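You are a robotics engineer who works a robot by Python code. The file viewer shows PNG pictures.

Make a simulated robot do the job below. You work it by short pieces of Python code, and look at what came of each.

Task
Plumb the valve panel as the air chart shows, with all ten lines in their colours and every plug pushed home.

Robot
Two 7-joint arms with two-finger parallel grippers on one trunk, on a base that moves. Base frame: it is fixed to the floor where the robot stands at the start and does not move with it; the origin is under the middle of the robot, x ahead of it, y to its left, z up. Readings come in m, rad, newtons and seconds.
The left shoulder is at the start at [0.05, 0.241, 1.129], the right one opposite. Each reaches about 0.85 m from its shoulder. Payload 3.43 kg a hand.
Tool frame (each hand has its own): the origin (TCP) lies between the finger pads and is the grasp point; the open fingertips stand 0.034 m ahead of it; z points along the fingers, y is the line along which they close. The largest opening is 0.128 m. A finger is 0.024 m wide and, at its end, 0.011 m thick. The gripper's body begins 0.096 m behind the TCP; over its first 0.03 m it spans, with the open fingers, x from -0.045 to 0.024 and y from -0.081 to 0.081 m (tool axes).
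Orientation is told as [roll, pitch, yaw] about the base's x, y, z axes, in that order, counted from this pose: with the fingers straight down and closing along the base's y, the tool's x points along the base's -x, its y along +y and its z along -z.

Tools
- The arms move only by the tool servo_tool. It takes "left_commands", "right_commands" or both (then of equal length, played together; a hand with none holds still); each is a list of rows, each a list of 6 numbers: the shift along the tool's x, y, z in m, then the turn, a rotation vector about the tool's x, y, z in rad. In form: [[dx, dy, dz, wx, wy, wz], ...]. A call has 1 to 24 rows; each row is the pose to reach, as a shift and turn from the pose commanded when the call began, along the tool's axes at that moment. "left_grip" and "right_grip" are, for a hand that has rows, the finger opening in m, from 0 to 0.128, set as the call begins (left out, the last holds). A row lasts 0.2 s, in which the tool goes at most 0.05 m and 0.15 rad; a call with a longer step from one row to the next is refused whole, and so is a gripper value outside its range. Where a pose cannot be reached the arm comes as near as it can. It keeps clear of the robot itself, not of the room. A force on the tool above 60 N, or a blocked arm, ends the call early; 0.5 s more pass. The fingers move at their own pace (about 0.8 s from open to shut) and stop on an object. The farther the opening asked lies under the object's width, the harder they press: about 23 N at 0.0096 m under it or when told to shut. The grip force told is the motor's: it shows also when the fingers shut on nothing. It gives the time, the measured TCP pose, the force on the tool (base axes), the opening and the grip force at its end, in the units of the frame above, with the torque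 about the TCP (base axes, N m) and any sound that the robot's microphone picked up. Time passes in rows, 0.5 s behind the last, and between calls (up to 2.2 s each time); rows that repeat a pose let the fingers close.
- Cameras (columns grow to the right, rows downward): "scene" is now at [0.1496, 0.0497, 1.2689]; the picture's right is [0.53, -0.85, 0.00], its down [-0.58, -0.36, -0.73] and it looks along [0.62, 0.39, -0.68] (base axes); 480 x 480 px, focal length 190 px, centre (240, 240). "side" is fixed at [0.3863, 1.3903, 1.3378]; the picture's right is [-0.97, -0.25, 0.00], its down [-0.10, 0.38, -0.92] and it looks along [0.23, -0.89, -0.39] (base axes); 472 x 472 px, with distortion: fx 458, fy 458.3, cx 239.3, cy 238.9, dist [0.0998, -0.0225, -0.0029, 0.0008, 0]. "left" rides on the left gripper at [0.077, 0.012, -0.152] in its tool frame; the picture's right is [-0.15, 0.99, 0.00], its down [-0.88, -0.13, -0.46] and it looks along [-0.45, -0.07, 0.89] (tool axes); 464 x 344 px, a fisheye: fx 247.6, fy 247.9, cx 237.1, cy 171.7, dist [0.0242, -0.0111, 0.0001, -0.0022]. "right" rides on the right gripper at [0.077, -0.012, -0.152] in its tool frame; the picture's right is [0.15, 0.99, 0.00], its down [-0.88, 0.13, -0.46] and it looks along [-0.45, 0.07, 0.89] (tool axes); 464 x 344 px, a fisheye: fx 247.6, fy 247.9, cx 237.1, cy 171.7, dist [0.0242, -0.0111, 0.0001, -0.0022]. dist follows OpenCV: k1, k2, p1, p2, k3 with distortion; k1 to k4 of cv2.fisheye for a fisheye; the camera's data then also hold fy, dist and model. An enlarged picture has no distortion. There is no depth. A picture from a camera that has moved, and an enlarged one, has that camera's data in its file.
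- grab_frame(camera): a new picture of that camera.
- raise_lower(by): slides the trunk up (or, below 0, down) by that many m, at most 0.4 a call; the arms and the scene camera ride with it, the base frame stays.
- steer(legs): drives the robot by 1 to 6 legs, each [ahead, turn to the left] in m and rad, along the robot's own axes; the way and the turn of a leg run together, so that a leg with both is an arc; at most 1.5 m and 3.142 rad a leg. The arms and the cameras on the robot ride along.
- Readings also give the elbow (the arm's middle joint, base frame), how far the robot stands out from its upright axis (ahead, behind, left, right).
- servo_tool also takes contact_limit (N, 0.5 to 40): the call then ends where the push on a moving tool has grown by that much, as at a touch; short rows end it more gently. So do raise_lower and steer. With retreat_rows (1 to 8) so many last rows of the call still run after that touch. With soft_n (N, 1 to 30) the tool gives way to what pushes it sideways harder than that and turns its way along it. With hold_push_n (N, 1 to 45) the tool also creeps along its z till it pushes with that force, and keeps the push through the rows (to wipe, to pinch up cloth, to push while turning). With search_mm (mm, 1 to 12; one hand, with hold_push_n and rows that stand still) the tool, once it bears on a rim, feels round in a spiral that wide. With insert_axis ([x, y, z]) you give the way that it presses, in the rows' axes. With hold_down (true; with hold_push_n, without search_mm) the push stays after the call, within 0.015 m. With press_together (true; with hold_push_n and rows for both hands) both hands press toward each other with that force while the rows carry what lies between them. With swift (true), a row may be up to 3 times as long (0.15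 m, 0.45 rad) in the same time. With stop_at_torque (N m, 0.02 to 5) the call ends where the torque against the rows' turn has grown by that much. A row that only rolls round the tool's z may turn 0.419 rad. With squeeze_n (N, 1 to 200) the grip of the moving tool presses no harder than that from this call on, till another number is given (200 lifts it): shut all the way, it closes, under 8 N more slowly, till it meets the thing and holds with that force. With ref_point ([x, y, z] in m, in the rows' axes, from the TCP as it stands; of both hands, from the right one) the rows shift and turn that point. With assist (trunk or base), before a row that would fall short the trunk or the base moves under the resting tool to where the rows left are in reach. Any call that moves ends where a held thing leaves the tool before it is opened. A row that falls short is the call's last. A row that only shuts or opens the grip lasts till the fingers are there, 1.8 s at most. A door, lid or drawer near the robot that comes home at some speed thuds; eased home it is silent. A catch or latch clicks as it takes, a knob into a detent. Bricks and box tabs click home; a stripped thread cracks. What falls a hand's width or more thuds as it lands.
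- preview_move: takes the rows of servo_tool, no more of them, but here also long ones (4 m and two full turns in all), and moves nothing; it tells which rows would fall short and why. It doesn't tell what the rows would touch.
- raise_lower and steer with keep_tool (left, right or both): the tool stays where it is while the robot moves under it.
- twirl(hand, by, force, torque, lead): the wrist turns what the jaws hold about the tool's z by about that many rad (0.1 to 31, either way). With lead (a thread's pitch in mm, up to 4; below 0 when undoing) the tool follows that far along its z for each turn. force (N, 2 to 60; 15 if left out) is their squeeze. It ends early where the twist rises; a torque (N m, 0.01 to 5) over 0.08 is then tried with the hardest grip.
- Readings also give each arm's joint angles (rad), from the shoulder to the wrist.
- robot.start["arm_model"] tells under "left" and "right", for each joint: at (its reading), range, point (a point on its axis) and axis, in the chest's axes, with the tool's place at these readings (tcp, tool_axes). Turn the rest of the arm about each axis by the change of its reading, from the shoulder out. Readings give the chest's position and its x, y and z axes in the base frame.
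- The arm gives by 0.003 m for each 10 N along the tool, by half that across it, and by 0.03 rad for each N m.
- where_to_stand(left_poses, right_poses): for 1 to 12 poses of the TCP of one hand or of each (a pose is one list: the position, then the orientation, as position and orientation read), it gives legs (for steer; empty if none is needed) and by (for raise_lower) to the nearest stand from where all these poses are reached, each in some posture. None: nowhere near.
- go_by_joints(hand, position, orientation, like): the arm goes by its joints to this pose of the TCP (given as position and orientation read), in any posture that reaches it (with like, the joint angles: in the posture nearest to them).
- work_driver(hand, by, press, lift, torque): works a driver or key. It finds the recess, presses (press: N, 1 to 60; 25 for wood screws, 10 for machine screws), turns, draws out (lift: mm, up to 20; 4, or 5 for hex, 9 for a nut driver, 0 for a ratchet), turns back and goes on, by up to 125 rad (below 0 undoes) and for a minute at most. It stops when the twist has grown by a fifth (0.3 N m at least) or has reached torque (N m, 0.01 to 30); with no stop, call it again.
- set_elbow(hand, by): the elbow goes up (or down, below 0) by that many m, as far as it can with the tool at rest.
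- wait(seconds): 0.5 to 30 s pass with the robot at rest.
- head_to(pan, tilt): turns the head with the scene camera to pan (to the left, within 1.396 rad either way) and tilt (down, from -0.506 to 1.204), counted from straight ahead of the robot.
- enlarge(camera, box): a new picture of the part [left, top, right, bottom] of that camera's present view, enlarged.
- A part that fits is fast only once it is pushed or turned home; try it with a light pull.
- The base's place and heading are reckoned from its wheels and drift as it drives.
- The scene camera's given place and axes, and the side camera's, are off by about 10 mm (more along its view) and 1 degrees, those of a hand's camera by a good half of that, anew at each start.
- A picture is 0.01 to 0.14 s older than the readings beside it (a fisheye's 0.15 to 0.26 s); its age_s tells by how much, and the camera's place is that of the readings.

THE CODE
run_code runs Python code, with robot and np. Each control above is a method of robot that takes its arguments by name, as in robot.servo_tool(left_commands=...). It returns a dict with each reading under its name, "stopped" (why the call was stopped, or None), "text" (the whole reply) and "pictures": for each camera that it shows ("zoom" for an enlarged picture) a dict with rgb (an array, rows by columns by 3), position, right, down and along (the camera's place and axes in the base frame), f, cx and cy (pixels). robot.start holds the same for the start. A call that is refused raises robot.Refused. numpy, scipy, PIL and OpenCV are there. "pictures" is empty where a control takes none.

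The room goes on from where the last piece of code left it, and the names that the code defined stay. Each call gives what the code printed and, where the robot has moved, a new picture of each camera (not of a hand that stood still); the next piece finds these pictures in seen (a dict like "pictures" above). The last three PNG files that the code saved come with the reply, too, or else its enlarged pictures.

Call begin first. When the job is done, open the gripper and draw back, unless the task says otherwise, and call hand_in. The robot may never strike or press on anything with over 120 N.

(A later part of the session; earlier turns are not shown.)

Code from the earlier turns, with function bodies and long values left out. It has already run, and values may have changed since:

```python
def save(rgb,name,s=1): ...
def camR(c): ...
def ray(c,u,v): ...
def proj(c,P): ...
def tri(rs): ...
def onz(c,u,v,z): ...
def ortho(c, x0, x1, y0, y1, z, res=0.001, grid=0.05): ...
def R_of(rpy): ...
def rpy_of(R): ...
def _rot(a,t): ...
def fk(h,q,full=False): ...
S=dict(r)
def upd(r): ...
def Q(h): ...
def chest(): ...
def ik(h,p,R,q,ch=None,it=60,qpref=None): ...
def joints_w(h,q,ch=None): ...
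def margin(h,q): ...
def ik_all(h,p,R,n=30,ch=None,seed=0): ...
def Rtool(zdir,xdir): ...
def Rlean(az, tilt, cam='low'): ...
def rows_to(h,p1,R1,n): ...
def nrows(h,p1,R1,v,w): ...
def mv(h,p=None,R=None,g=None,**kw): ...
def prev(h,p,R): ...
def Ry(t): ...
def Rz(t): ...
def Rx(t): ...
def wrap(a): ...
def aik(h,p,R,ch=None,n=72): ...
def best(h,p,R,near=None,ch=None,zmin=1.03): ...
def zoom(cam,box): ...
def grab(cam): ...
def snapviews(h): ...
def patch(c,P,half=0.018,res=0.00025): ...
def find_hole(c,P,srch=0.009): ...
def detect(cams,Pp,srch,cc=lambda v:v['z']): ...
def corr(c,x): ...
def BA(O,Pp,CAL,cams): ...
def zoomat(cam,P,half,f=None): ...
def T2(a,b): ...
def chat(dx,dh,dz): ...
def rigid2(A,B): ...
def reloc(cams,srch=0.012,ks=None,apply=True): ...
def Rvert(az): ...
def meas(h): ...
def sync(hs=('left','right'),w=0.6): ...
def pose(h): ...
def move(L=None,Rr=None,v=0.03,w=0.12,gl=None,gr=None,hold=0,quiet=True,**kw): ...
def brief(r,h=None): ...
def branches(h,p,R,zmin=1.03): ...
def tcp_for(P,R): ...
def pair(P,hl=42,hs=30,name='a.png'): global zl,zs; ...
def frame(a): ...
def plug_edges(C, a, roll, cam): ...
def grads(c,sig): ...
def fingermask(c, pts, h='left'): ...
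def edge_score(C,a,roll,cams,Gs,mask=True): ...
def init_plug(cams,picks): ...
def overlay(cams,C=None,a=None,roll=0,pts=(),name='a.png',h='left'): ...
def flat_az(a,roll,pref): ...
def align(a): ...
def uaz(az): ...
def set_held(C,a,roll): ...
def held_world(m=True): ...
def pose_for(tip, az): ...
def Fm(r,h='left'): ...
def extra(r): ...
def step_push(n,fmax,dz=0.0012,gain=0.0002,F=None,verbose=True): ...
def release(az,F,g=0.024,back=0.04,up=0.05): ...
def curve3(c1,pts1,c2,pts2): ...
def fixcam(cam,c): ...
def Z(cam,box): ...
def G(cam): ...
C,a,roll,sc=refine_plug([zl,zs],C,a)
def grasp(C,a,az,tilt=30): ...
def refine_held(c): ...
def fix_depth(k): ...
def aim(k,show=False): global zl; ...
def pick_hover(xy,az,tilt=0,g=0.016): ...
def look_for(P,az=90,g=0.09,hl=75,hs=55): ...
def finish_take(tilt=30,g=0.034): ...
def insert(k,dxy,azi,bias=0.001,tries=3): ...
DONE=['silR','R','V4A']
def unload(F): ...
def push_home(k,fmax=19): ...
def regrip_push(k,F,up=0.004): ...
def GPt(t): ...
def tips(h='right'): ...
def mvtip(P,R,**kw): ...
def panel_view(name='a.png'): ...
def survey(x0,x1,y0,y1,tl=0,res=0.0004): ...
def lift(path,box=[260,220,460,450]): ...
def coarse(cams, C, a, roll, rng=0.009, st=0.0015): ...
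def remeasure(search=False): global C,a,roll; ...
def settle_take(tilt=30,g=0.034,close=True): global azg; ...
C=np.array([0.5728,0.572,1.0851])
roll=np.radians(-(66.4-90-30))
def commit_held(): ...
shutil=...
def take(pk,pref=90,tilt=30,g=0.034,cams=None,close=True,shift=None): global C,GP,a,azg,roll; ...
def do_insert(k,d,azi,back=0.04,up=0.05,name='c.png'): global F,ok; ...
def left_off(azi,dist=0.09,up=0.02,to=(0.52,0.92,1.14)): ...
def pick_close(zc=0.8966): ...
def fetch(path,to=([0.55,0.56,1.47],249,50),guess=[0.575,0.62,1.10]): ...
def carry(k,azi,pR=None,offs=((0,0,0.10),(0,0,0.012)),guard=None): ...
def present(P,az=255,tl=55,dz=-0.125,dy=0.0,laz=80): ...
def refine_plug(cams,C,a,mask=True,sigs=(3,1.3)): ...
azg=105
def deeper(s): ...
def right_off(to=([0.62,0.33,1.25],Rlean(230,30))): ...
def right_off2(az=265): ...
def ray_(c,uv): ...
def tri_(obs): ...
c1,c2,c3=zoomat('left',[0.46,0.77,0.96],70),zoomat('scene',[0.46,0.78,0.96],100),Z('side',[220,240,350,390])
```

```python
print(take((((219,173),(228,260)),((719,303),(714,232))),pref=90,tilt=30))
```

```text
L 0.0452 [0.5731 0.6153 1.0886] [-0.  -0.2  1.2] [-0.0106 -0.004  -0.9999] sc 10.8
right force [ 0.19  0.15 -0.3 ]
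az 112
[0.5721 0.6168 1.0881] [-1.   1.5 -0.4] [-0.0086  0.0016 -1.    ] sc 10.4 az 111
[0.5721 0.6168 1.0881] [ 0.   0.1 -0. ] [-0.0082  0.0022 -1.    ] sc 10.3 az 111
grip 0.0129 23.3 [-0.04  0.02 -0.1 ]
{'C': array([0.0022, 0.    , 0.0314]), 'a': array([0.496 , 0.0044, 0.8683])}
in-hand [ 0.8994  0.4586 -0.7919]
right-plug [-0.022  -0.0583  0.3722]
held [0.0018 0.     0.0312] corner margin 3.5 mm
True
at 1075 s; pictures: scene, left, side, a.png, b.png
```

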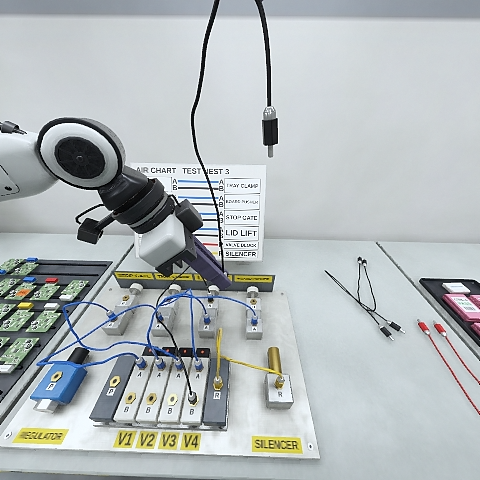

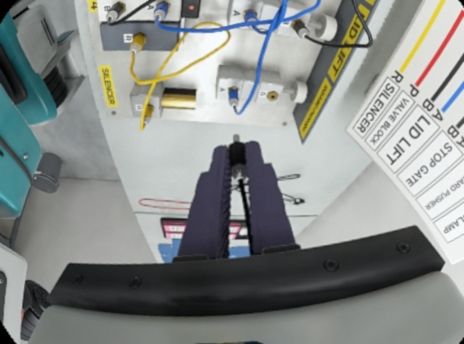

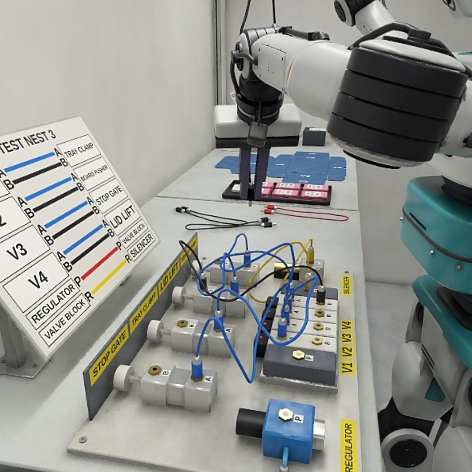

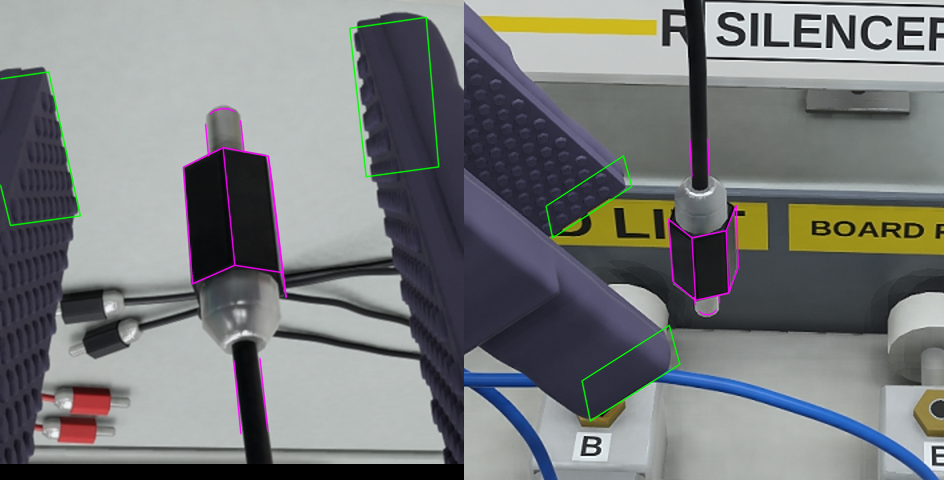

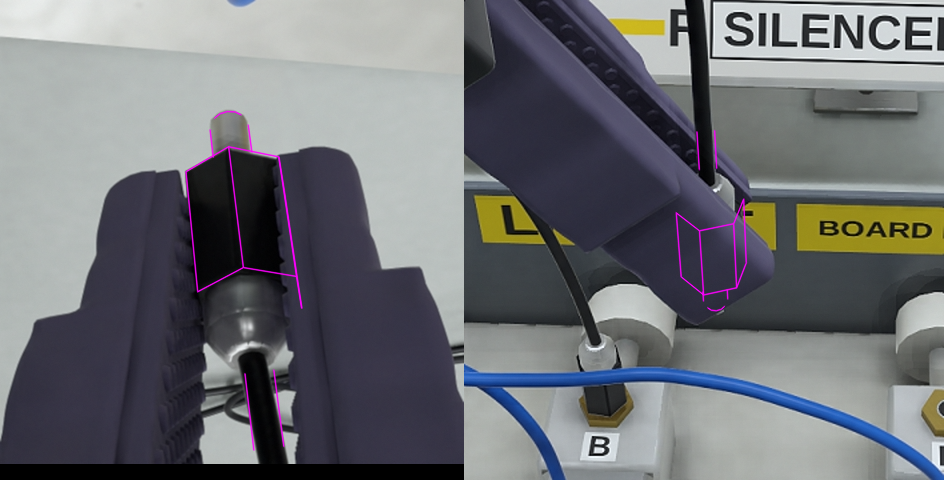

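```python
k='V3B'; azi=82
if carry(k,azi,([0.52,0.63,1.25],Rlean(255,50)),offs=((-0.012,0,0.16),(-0.012,0,0.03),(0,0,0.012)),guard=4):
    d,okh=aim(k,True)
```

```text
l p[0.4284 0.7121 0.9766] F[0.4, -0.3, 1.1] w0.0129 g23.1 | r p[0.5194 0.6299 1.2501] F[0.0, 1.0, -0.1] w0.0029 g22.8  ['left_mean force: [-0.11, -0.17, 0.03]', 'right_mean force: [-0.09, -0.05, -0.46]']
aim V3B fit [ 0.8  1.6 -1.1] hole-map None hole-tip [  0.3   2.6 -14.6]
at 1086 s; pictures: scene, right, left, side, a.png
```

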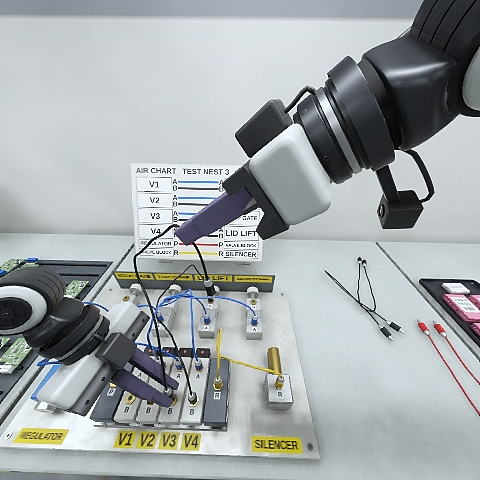

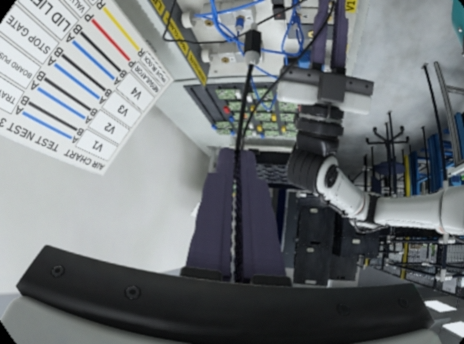

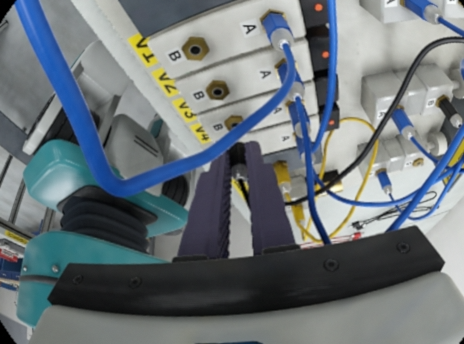

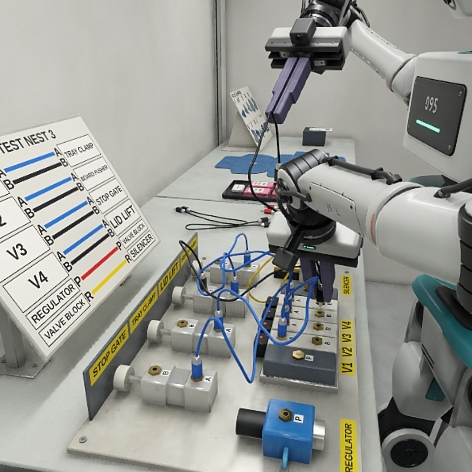

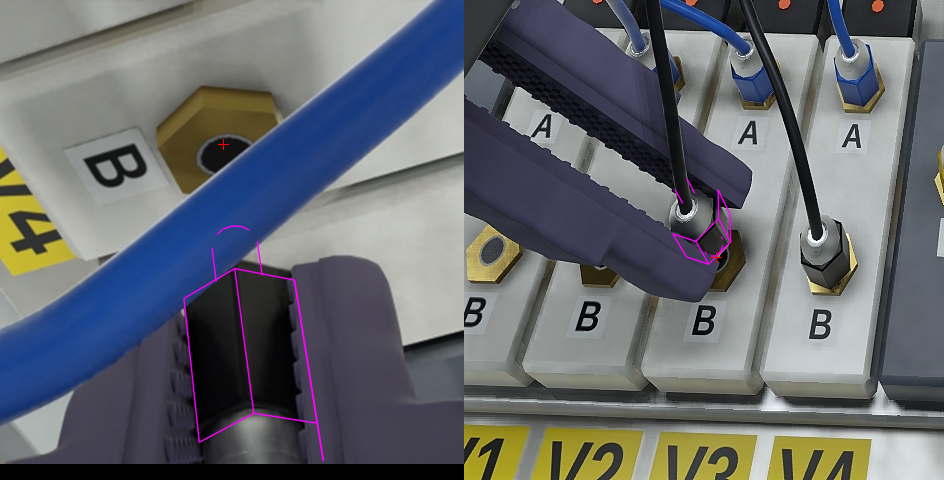

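```python
azi=72
if carry(k,azi,None,offs=((0,0,0.012),),guard=4):
    d,okh=aim(k,True)
```

```text
l p[0.4306 0.7109 0.976 ] F[-0.6, 0.5, -0.5] w0.0129 g23.2 | r p[0.5192 0.6298 1.2502] F[-1.5, -0.2, 0.1] w0.0029 g22.9  ['left_mean force: [0.03, -0.81, -0.5]', 'right_mean force: [0.15, -0.58, -0.45]']
aim V3B fit [ 0.7  0.5 -1. ] hole-map [-0.3 -1.7  0. ] hole-tip [ -0.2   0.8 -13. ]
at 1088 s; pictures: scene, left, side, a.png
```

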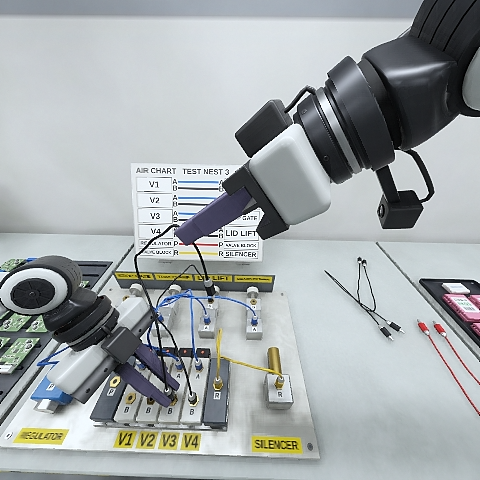

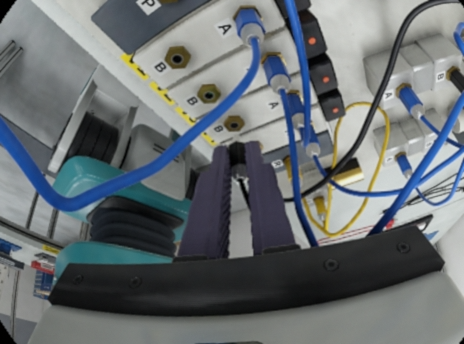

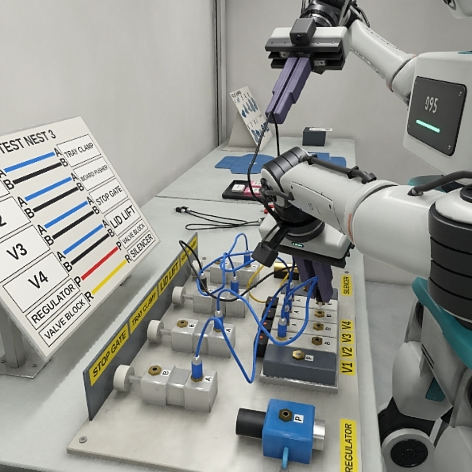

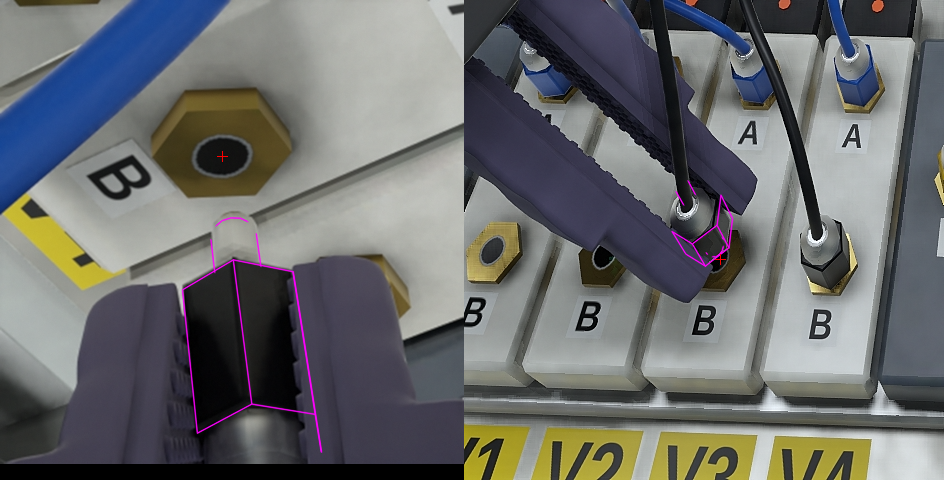

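```python
print(do_insert(k,d,azi,back=0.025,up=0.06))
```

```text
-2.3:0,1,0 -2.6:0,-1,0 -1.0:0,-1,1 1.6:-1,-2,2 2.1:0,-2,4 3.4:0,-2,3 5.1:-1,-2,4 6.3:0,-2,7 5.4:0,1,10 6.4:0,0,11 6.9:0,1,14 9.7:0,1,11*['heard: snap'] 10.1:0,1,10 10.5:-1,-1,13 10.6:0,0,17
snap True tip-port [  0.4   0.1 -10.6]
release at [ 1.65 -0.32  2.17]
True
at 1106 s; pictures: scene, left, side, c.png
```

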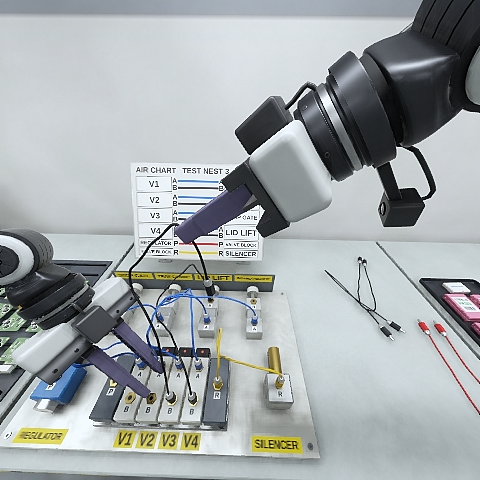

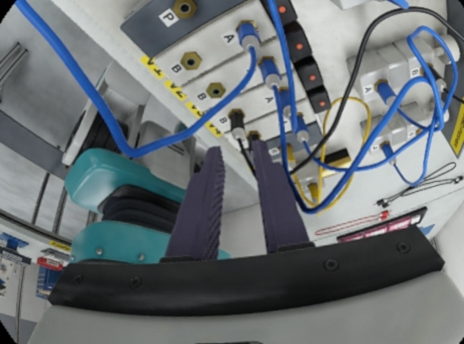

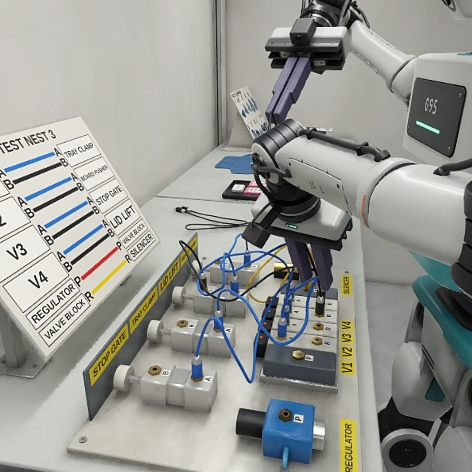

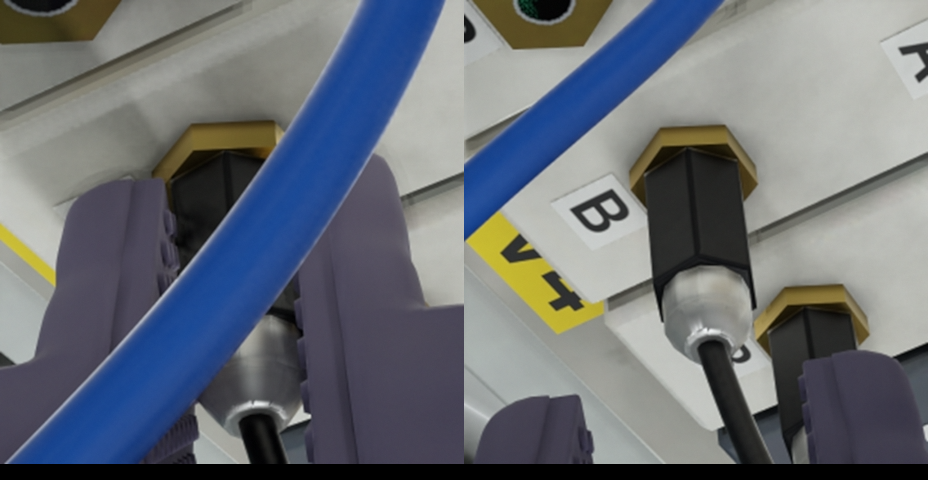

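```python
print(present([0.56,0.70,1.235],az=255,tl=55,dz=-0.135,laz=80))
```

```text
r p[0.5612 0.7002 1.2354] F[-0.3, 0.2, 0.1] w0.0029 g23.5  
  err {'right': array([0.0012, 0.0002, 0.0004, 0.0085])}
True
at 1119 s; pictures: scene, right, left, side, a.png
```

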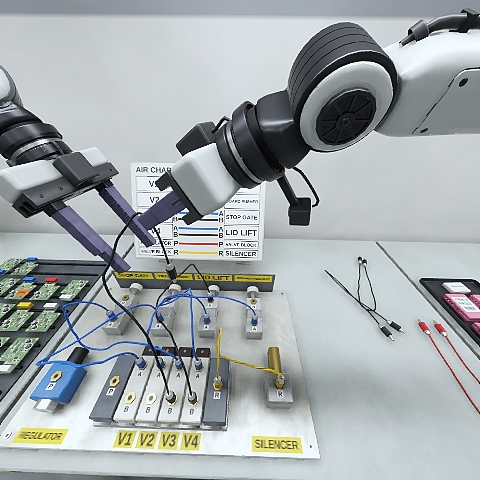

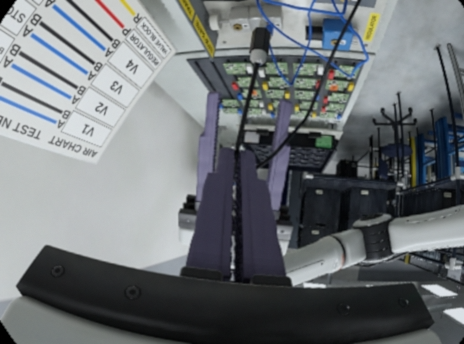

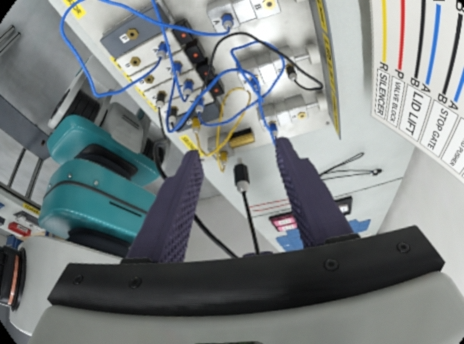

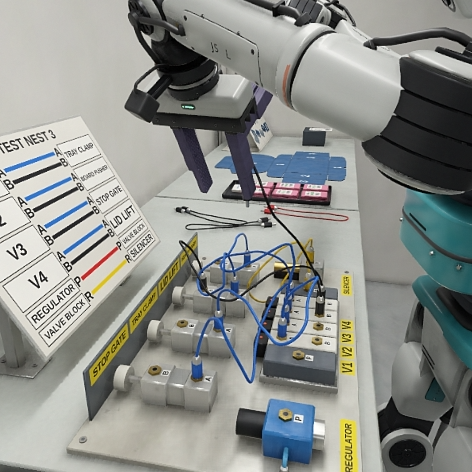

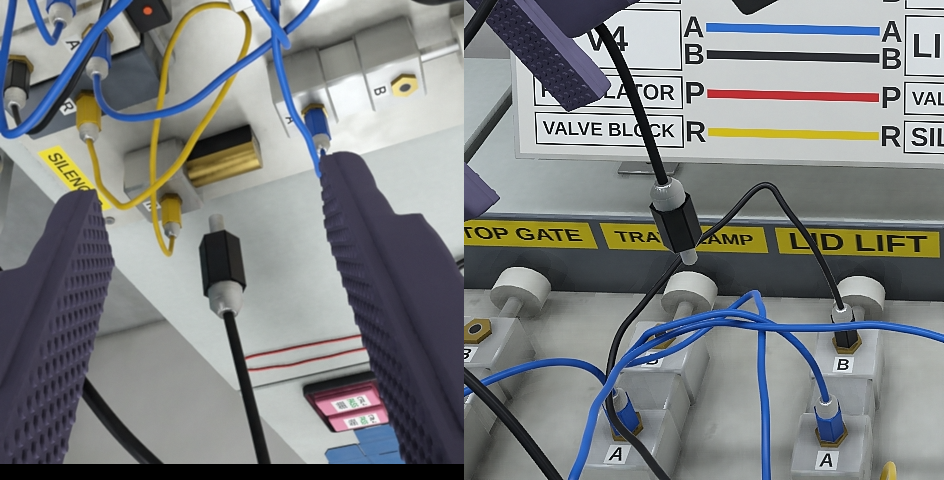

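```python
print(take((((216,216),(228,315)),((690,263),(663,181))),pref=85,tilt=35))
```

```text
L 0.0456 [0.5563 0.7069 1.1172] [0.2 0.1 0.6] [-0.063  -0.085  -0.9944] sc 10.5
right force [-0.02 -0.05 -0.74]
az 55
[0.5586 0.7069 1.1168] [ 2.3 -0.  -0.3] [-0.0419 -0.1047 -0.9936] sc 7.1 az 36
[0.5586 0.7069 1.1166] [ 2.3 -0.  -0.5] [-0.0513 -0.108  -0.9928] sc 7.2 az 36
[0.5588 0.707  1.1165] [ 2.5  0.1 -0.6] [-0.0541 -0.1146 -0.9919] sc 7.1 az 36
[0.5587 0.7069 1.1166] [ 2.3 -0.  -0.5] [-0.0493 -0.1074 -0.993 ] sc 7.2 az 36
not closed
False
at 1126 s; pictures: scene, left, side, a.png
```

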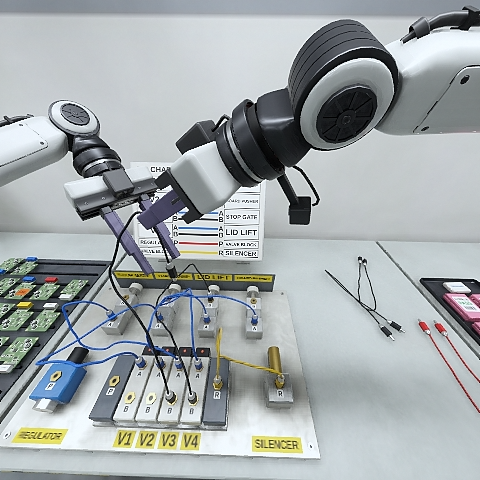

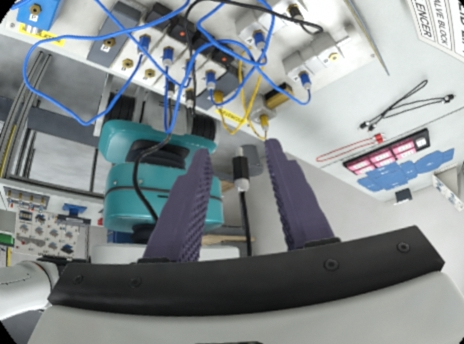

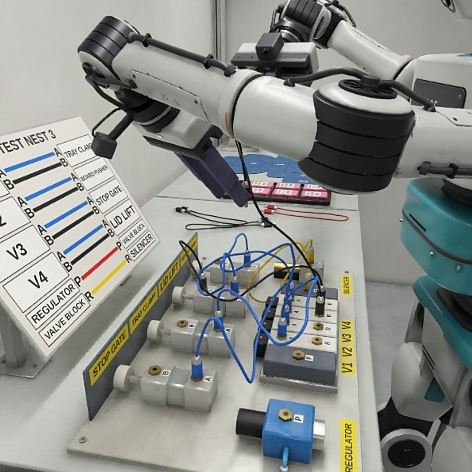

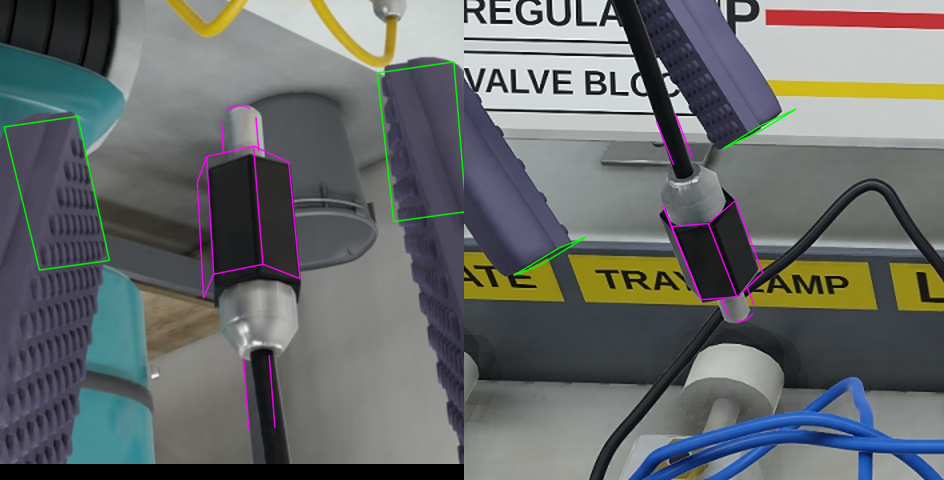

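```python
tilt=35
pc,Rc=pose('left'); mv('left',pc+uaz(azg)*0.03+[0,0,0.01],Rc,v=0.012)
azg=96; Rg=align(a)@Rlean(azg,tilt)
mv('left',tcp_for(C+uaz(azg)*0.06+[0,0,0.01],Rg),Rg,v=0.012,w=0.08)
mv('left',tcp_for(C+uaz(azg)*0.028,Rg),Rg,v=0.012,hold=2)
print(settle_take(tilt,0.034,close=False), Fm(S,'right'))
```

```text
[0.5542 0.706  1.1175] [-2.1 -0.9  0.3] [-0.0693 -0.0749 -0.9948] sc 9.8 az 71
[0.5543 0.706  1.1174] [ 0.1  0.  -0.1] [-0.0803 -0.0839 -0.9932] sc 10.0 az 75
False [-0.18  0.03 -0.19]
at 1133 s; pictures: scene, left, side, a.png
```

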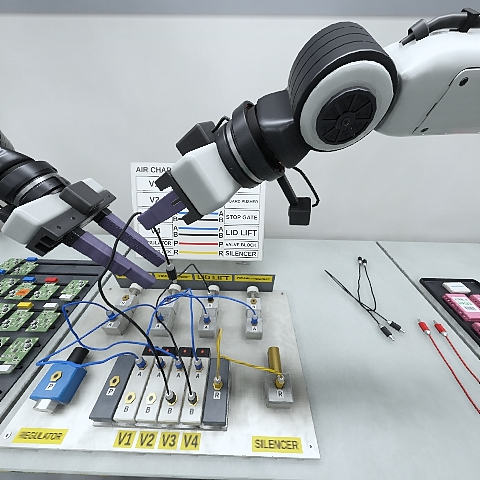

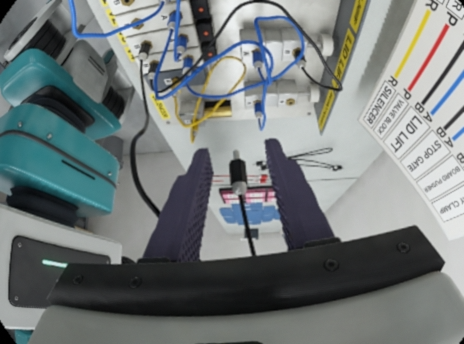

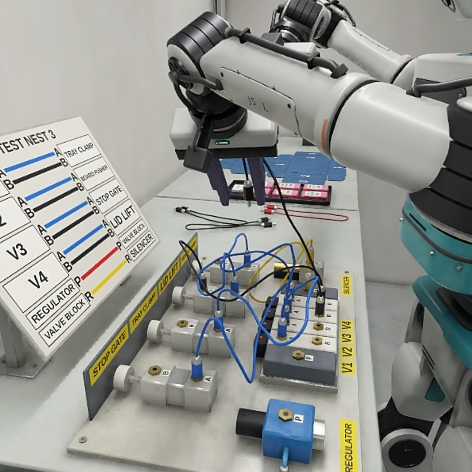

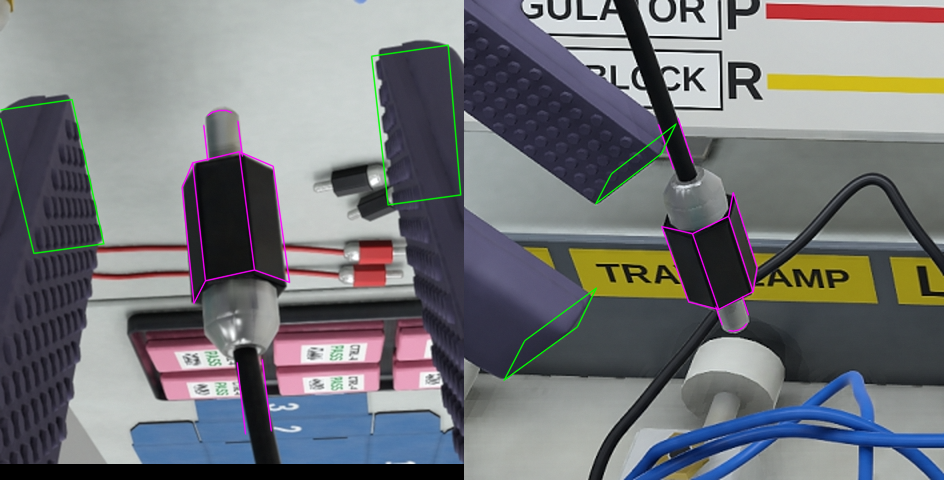

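```python
azg=flat_az(a,roll,80); Rg=align(a)@Rlean(azg,tilt)
mv('left',tcp_for(C+uaz(azg)*0.028,Rg),Rg,v=0.012,w=0.08,hold=2)
ok=settle_take(tilt,0.034,close=True)
if ok: commit_held()
```

```text
[0.5563 0.7068 1.1176] [1.9 0.8 0.2] [-0.0515 -0.0912 -0.9945] sc 9.8 az 53
[0.5563 0.7068 1.1177] [0.  0.  0.2] [-0.0503 -0.0929 -0.9944] sc 9.6 az 53
grip 0.013 22.7 [ 0.09 -0.03  0.15]
{'C': array([-0.0001,  0.    ,  0.033 ]), 'a': array([0.574 , 0.0024, 0.8189])}
in-hand [ 0.2472  0.2398 -0.4392]
right-plug [ 0.005  -0.0067  0.1178]
held [-0.0003  0.      0.0329] corner margin 3.0 mm
at 1140 s; pictures: scene, left, side, a.png, b.png
```

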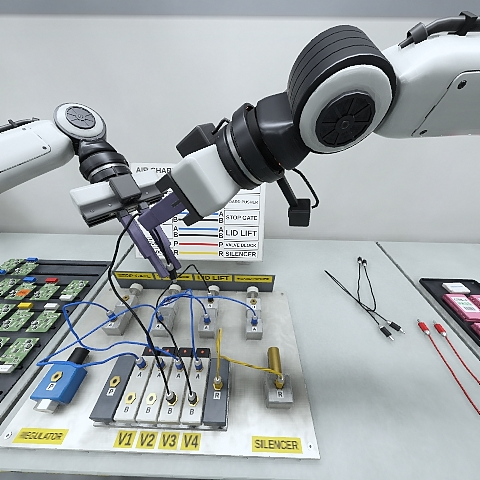

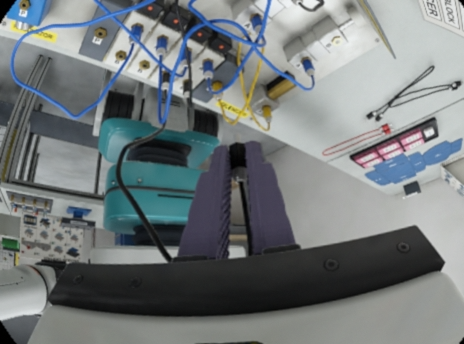

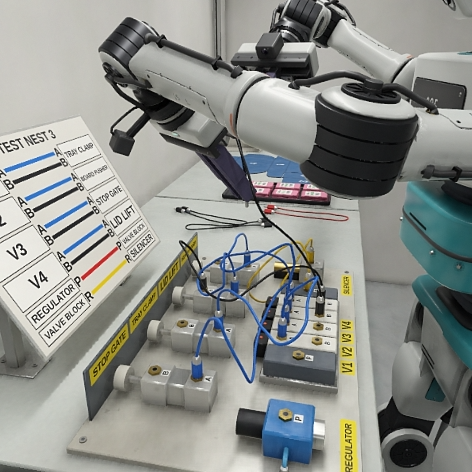

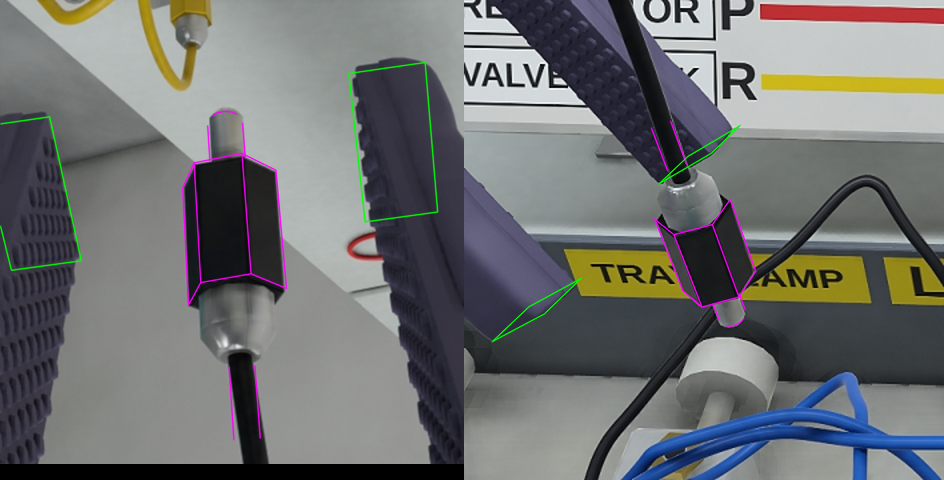

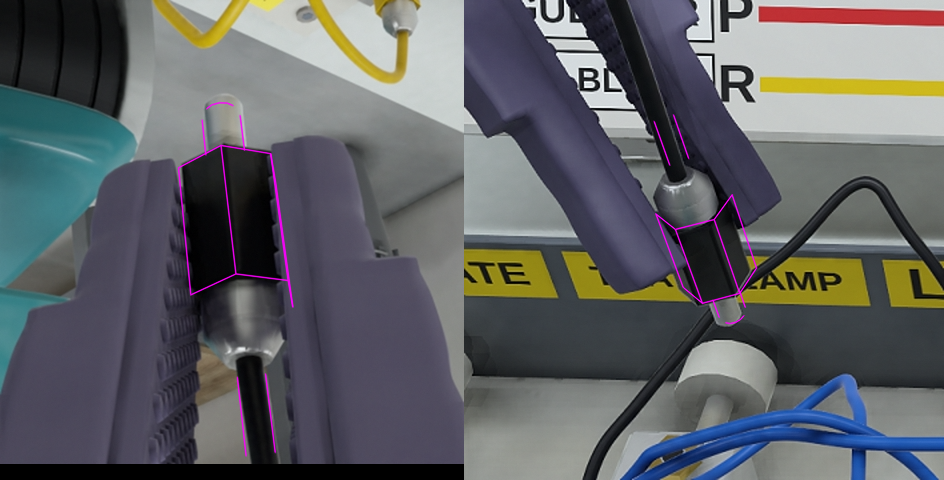

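```python
okr=right_off2(262); print(okr)
k='stopB'; azi=108
if okr and carry(k,azi,None,offs=((-0.02,-0.05,0.17),(0,0,0.10),(0,0,0.012)),guard=4):
    d,okh=aim(k,True)
```

```text
True
l p[0.6266 0.9307 0.9747] F[-0.1, 0.0, 0.9] w0.0129 g23.5 | r p[0.6223 0.3294 1.2484] F[0.9, 1.2, 0.3] w0.0450 g0.0  ['left_mean force: [0.22, -0.16, 0.15]', 'right_mean force: [-0.56, 0.49, 0.17]']
aim stopB fit [ 0.8 -0.3 -0.7] hole-map [ 1.7 -1.5  0. ] hole-tip [  2.4  -1.1 -11.1]
at 1164 s; pictures: scene, right, left, side, a.png
```

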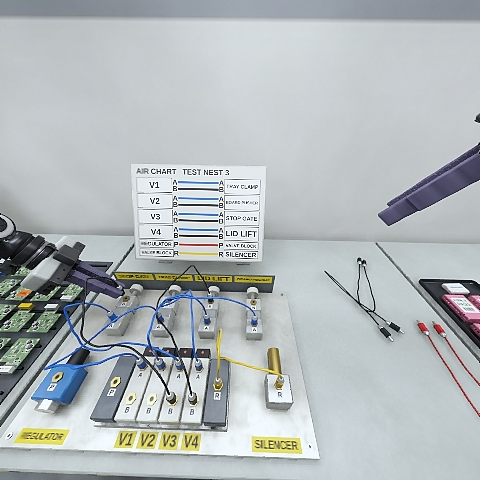

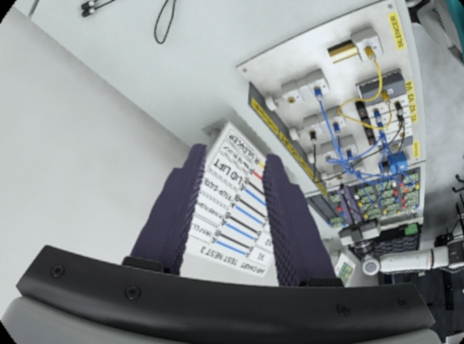

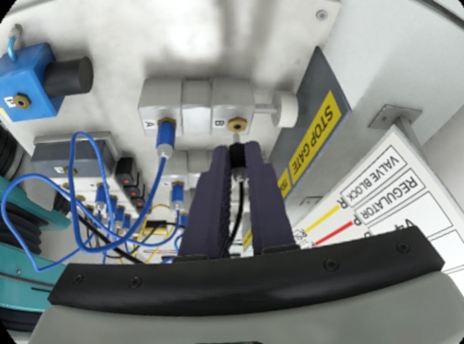

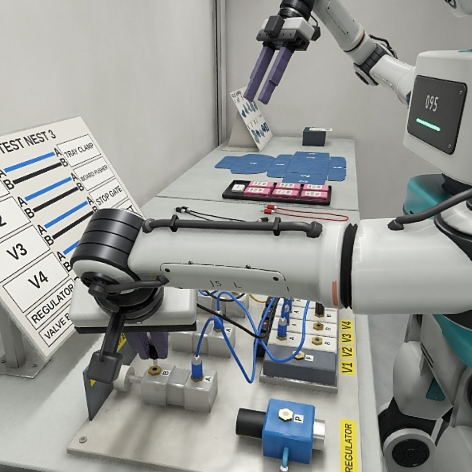

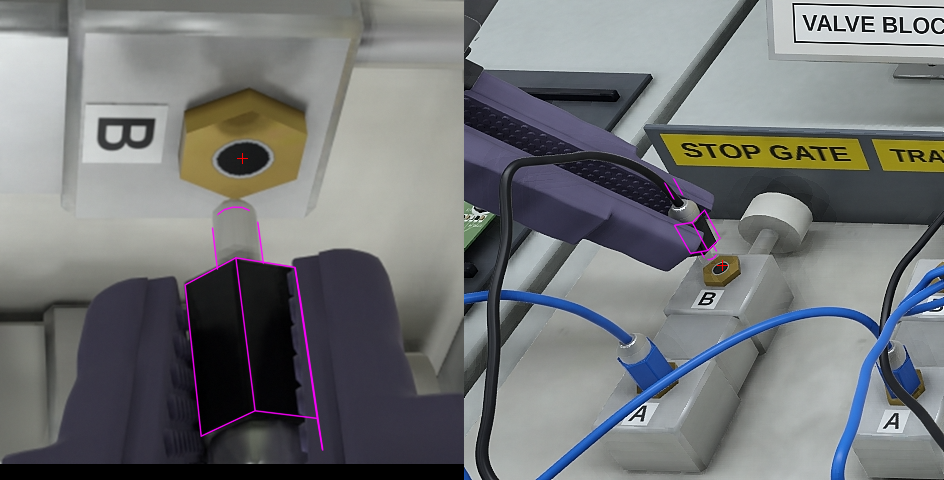

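```python
if do_insert(k,d,azi,back=0.04,up=0.05):
    left_off(azi,dist=0.04,up=0.05,to=(0.52,0.94,1.16)); panel_view()
print(DONE)
```

```text
-1.0:0,0,0 -1.4:0,0,0 -1.0:1,-1,2 1.6:2,-2,2 2.5:2,-2,3 3.8:1,-1,5 5.3:0,-2,4 5.5:0,-2,5 5.8:-1,-1,7 6.3:-2,1,8 7.8:-2,1,10 8.2:-2,0,11 7.4:-1,1,12 10.5:0,1,11*['heard: snap'] 11.6:0,0,11 11.6:0,1,14 11.6:-1,1,16
snap True tip-port [  1.2  -2.  -11.6]
release at [ 1.49 -0.41  2.61]
['silR', 'R', 'V4A', 'lidA', 'V4B', 'lidB', 'V3A', 'stopA', 'bpA', 'V2A', 'trayA', 'V1A', 'V3B', 'stopB']
at 1192 s; pictures: scene, left, side, c.png, a.png
```

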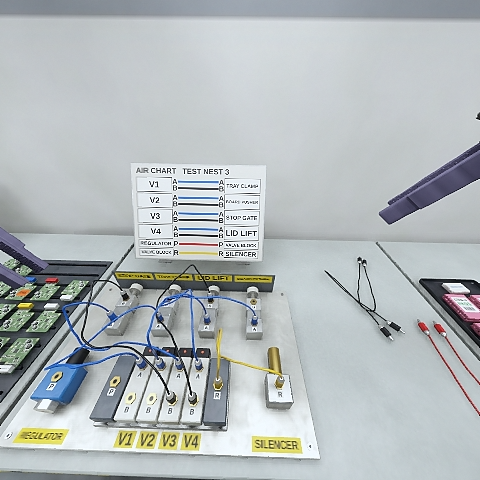

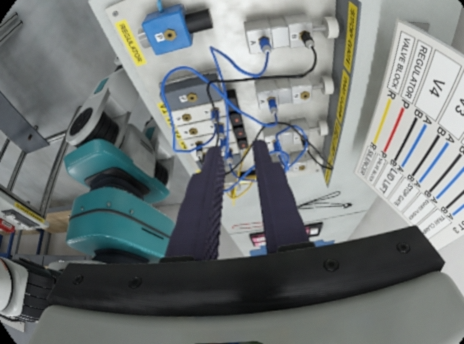

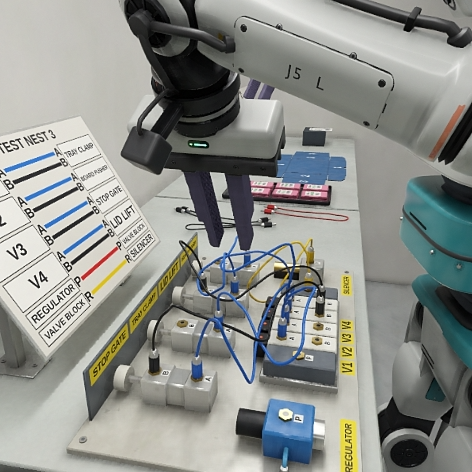

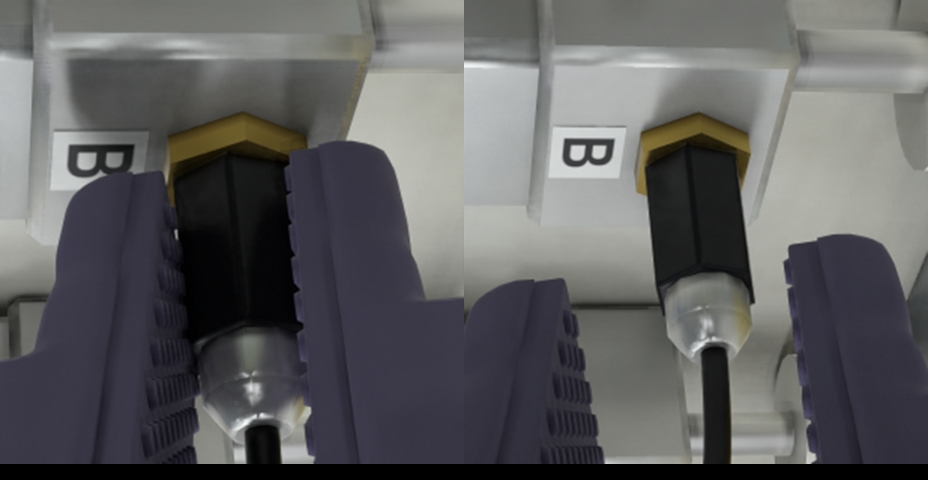

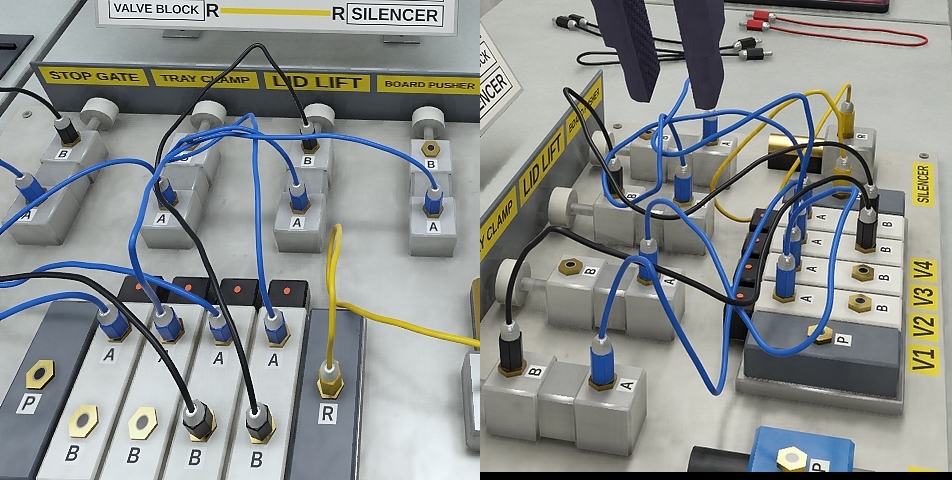

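```python
sync(); survey(0.66,0.96,0.08,0.34,tl=15,res=0.0004)
```

```text
at 1195 s; pictures: scene, right, side, a.png
```

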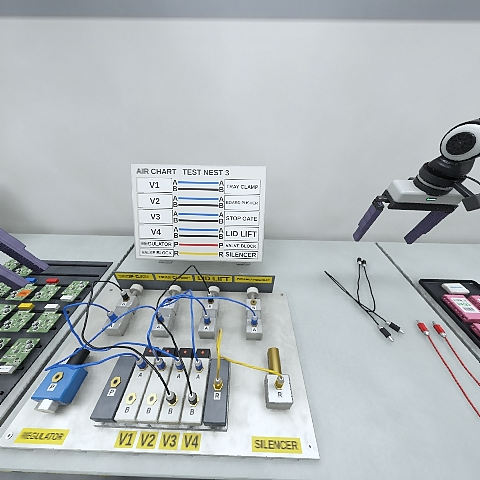

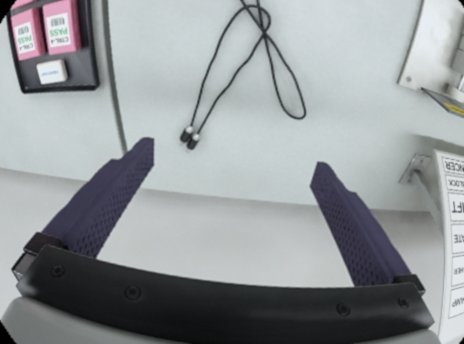

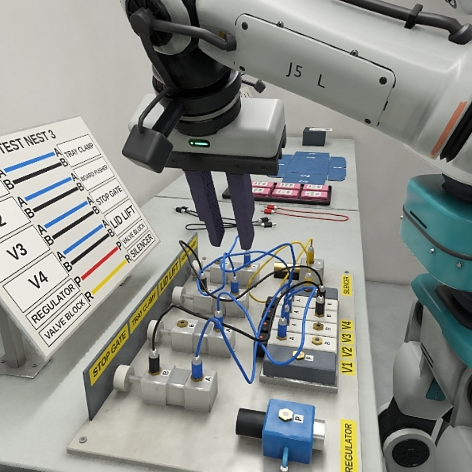

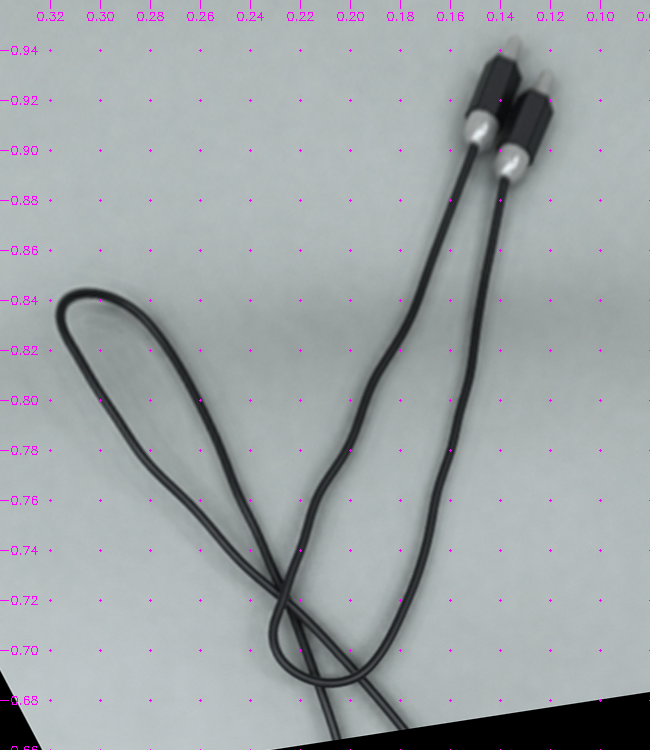

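```python
r=mv('right',[0.76,0.18,1.05],Rlean(265,0),g=0.02); brief(r,'right'); print(Q('right'))
print(prev('right',[0.803,0.154,0.8945],Rlean(347,0)))
```

```text
r p[0.7563 0.179  1.048 ] F[0.0, -0.6, 0.6] w0.0204 g0.0  
[ 1.902  1.11  -1.899  1.211  1.723 -1.6   -1.154]
every row is in reach
at 1198 s; pictures: scene, right, side
```

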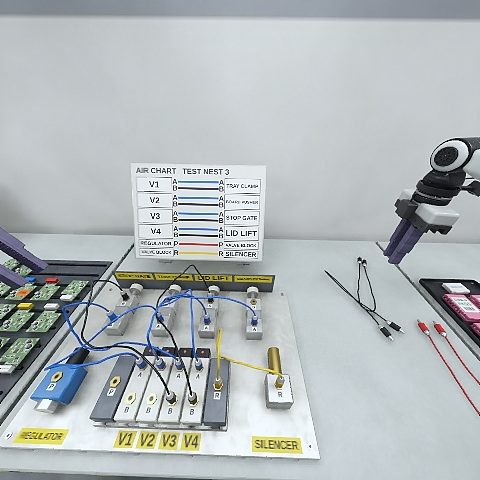

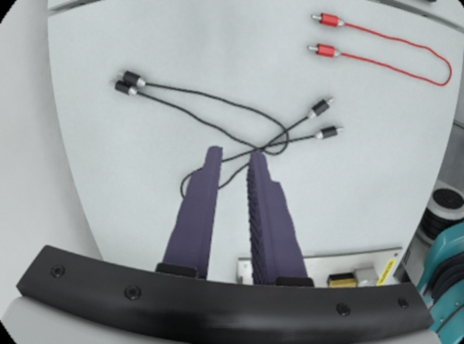

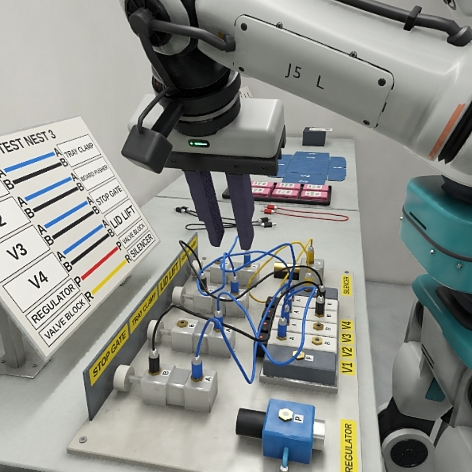

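```python
save(zoomat('right',[0.705,0.215,0.865],40)['rgb'],'c.png')
z=pick_hover((0.803,0.154),347,g=0.02)
```

```text
[ 1.555  0.93  -1.929  0.81   1.829 -1.302 -2.817]
at 1202 s; pictures: scene, right, side, c.png, a.png
```

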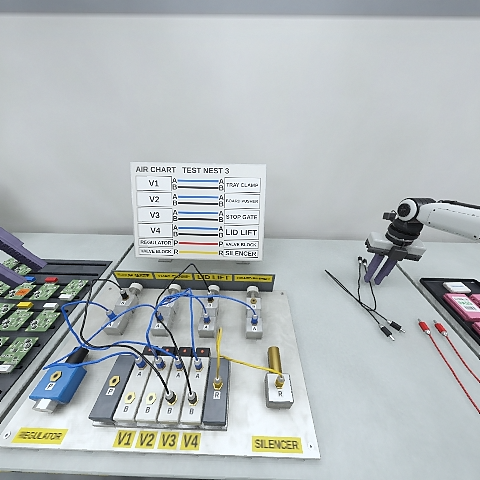

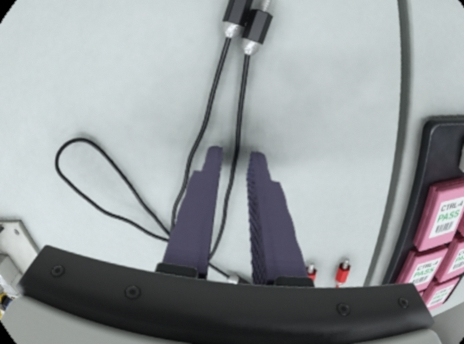

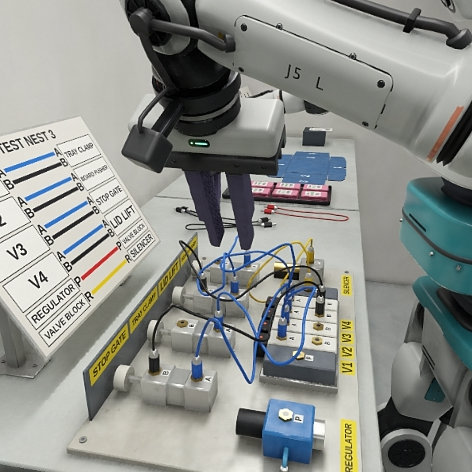

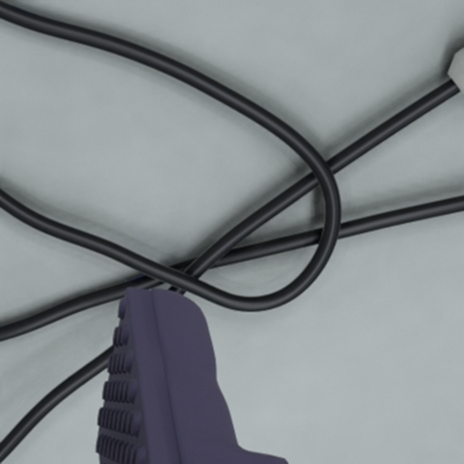

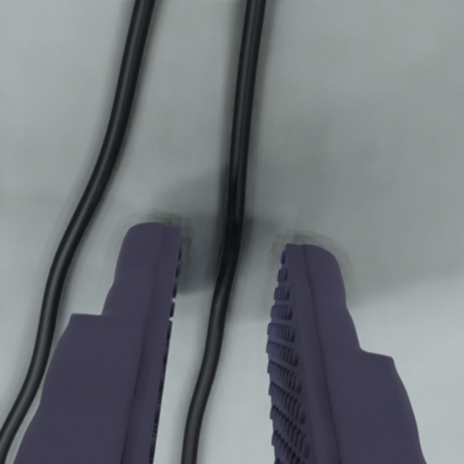

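```python
if pick_close():
    fetch([([0.77,0.165,1.10],305,5),([0.76,0.18,1.30],255,25),([0.74,0.22,1.42],240,42),([0.64,0.40,1.45],249,50)],to=([0.56,0.53,1.46],249,50),guess=[0.585,0.59,1.09])
```

```text
touch at [0.8007 0.1535 0.8935] True
r p[0.7979 0.1532 0.9462] F[-1.1, 0.5, -0.5] w0.0026 g23.3  
r p[0.7669 0.1652 1.1025] F[-0.4, -0.5, 1.1] w0.0026 g23.2  
r p[0.7575 0.1811 1.3016] F[0.2, 0.5, 0.4] w0.0026 g22.8  
r p[0.7362 0.2208 1.4229] F[-0.4, 0.2, -0.8] w0.0026 g23.1  
r p[0.6368 0.402  1.4521] F[0.2, -0.9, -1.0] w0.0026 g22.6  
[ 2.594  0.827 -1.578  1.595  2.327 -1.363  0.091]
at 1234 s; pictures: scene, right, left, side, c.png, a.png
```

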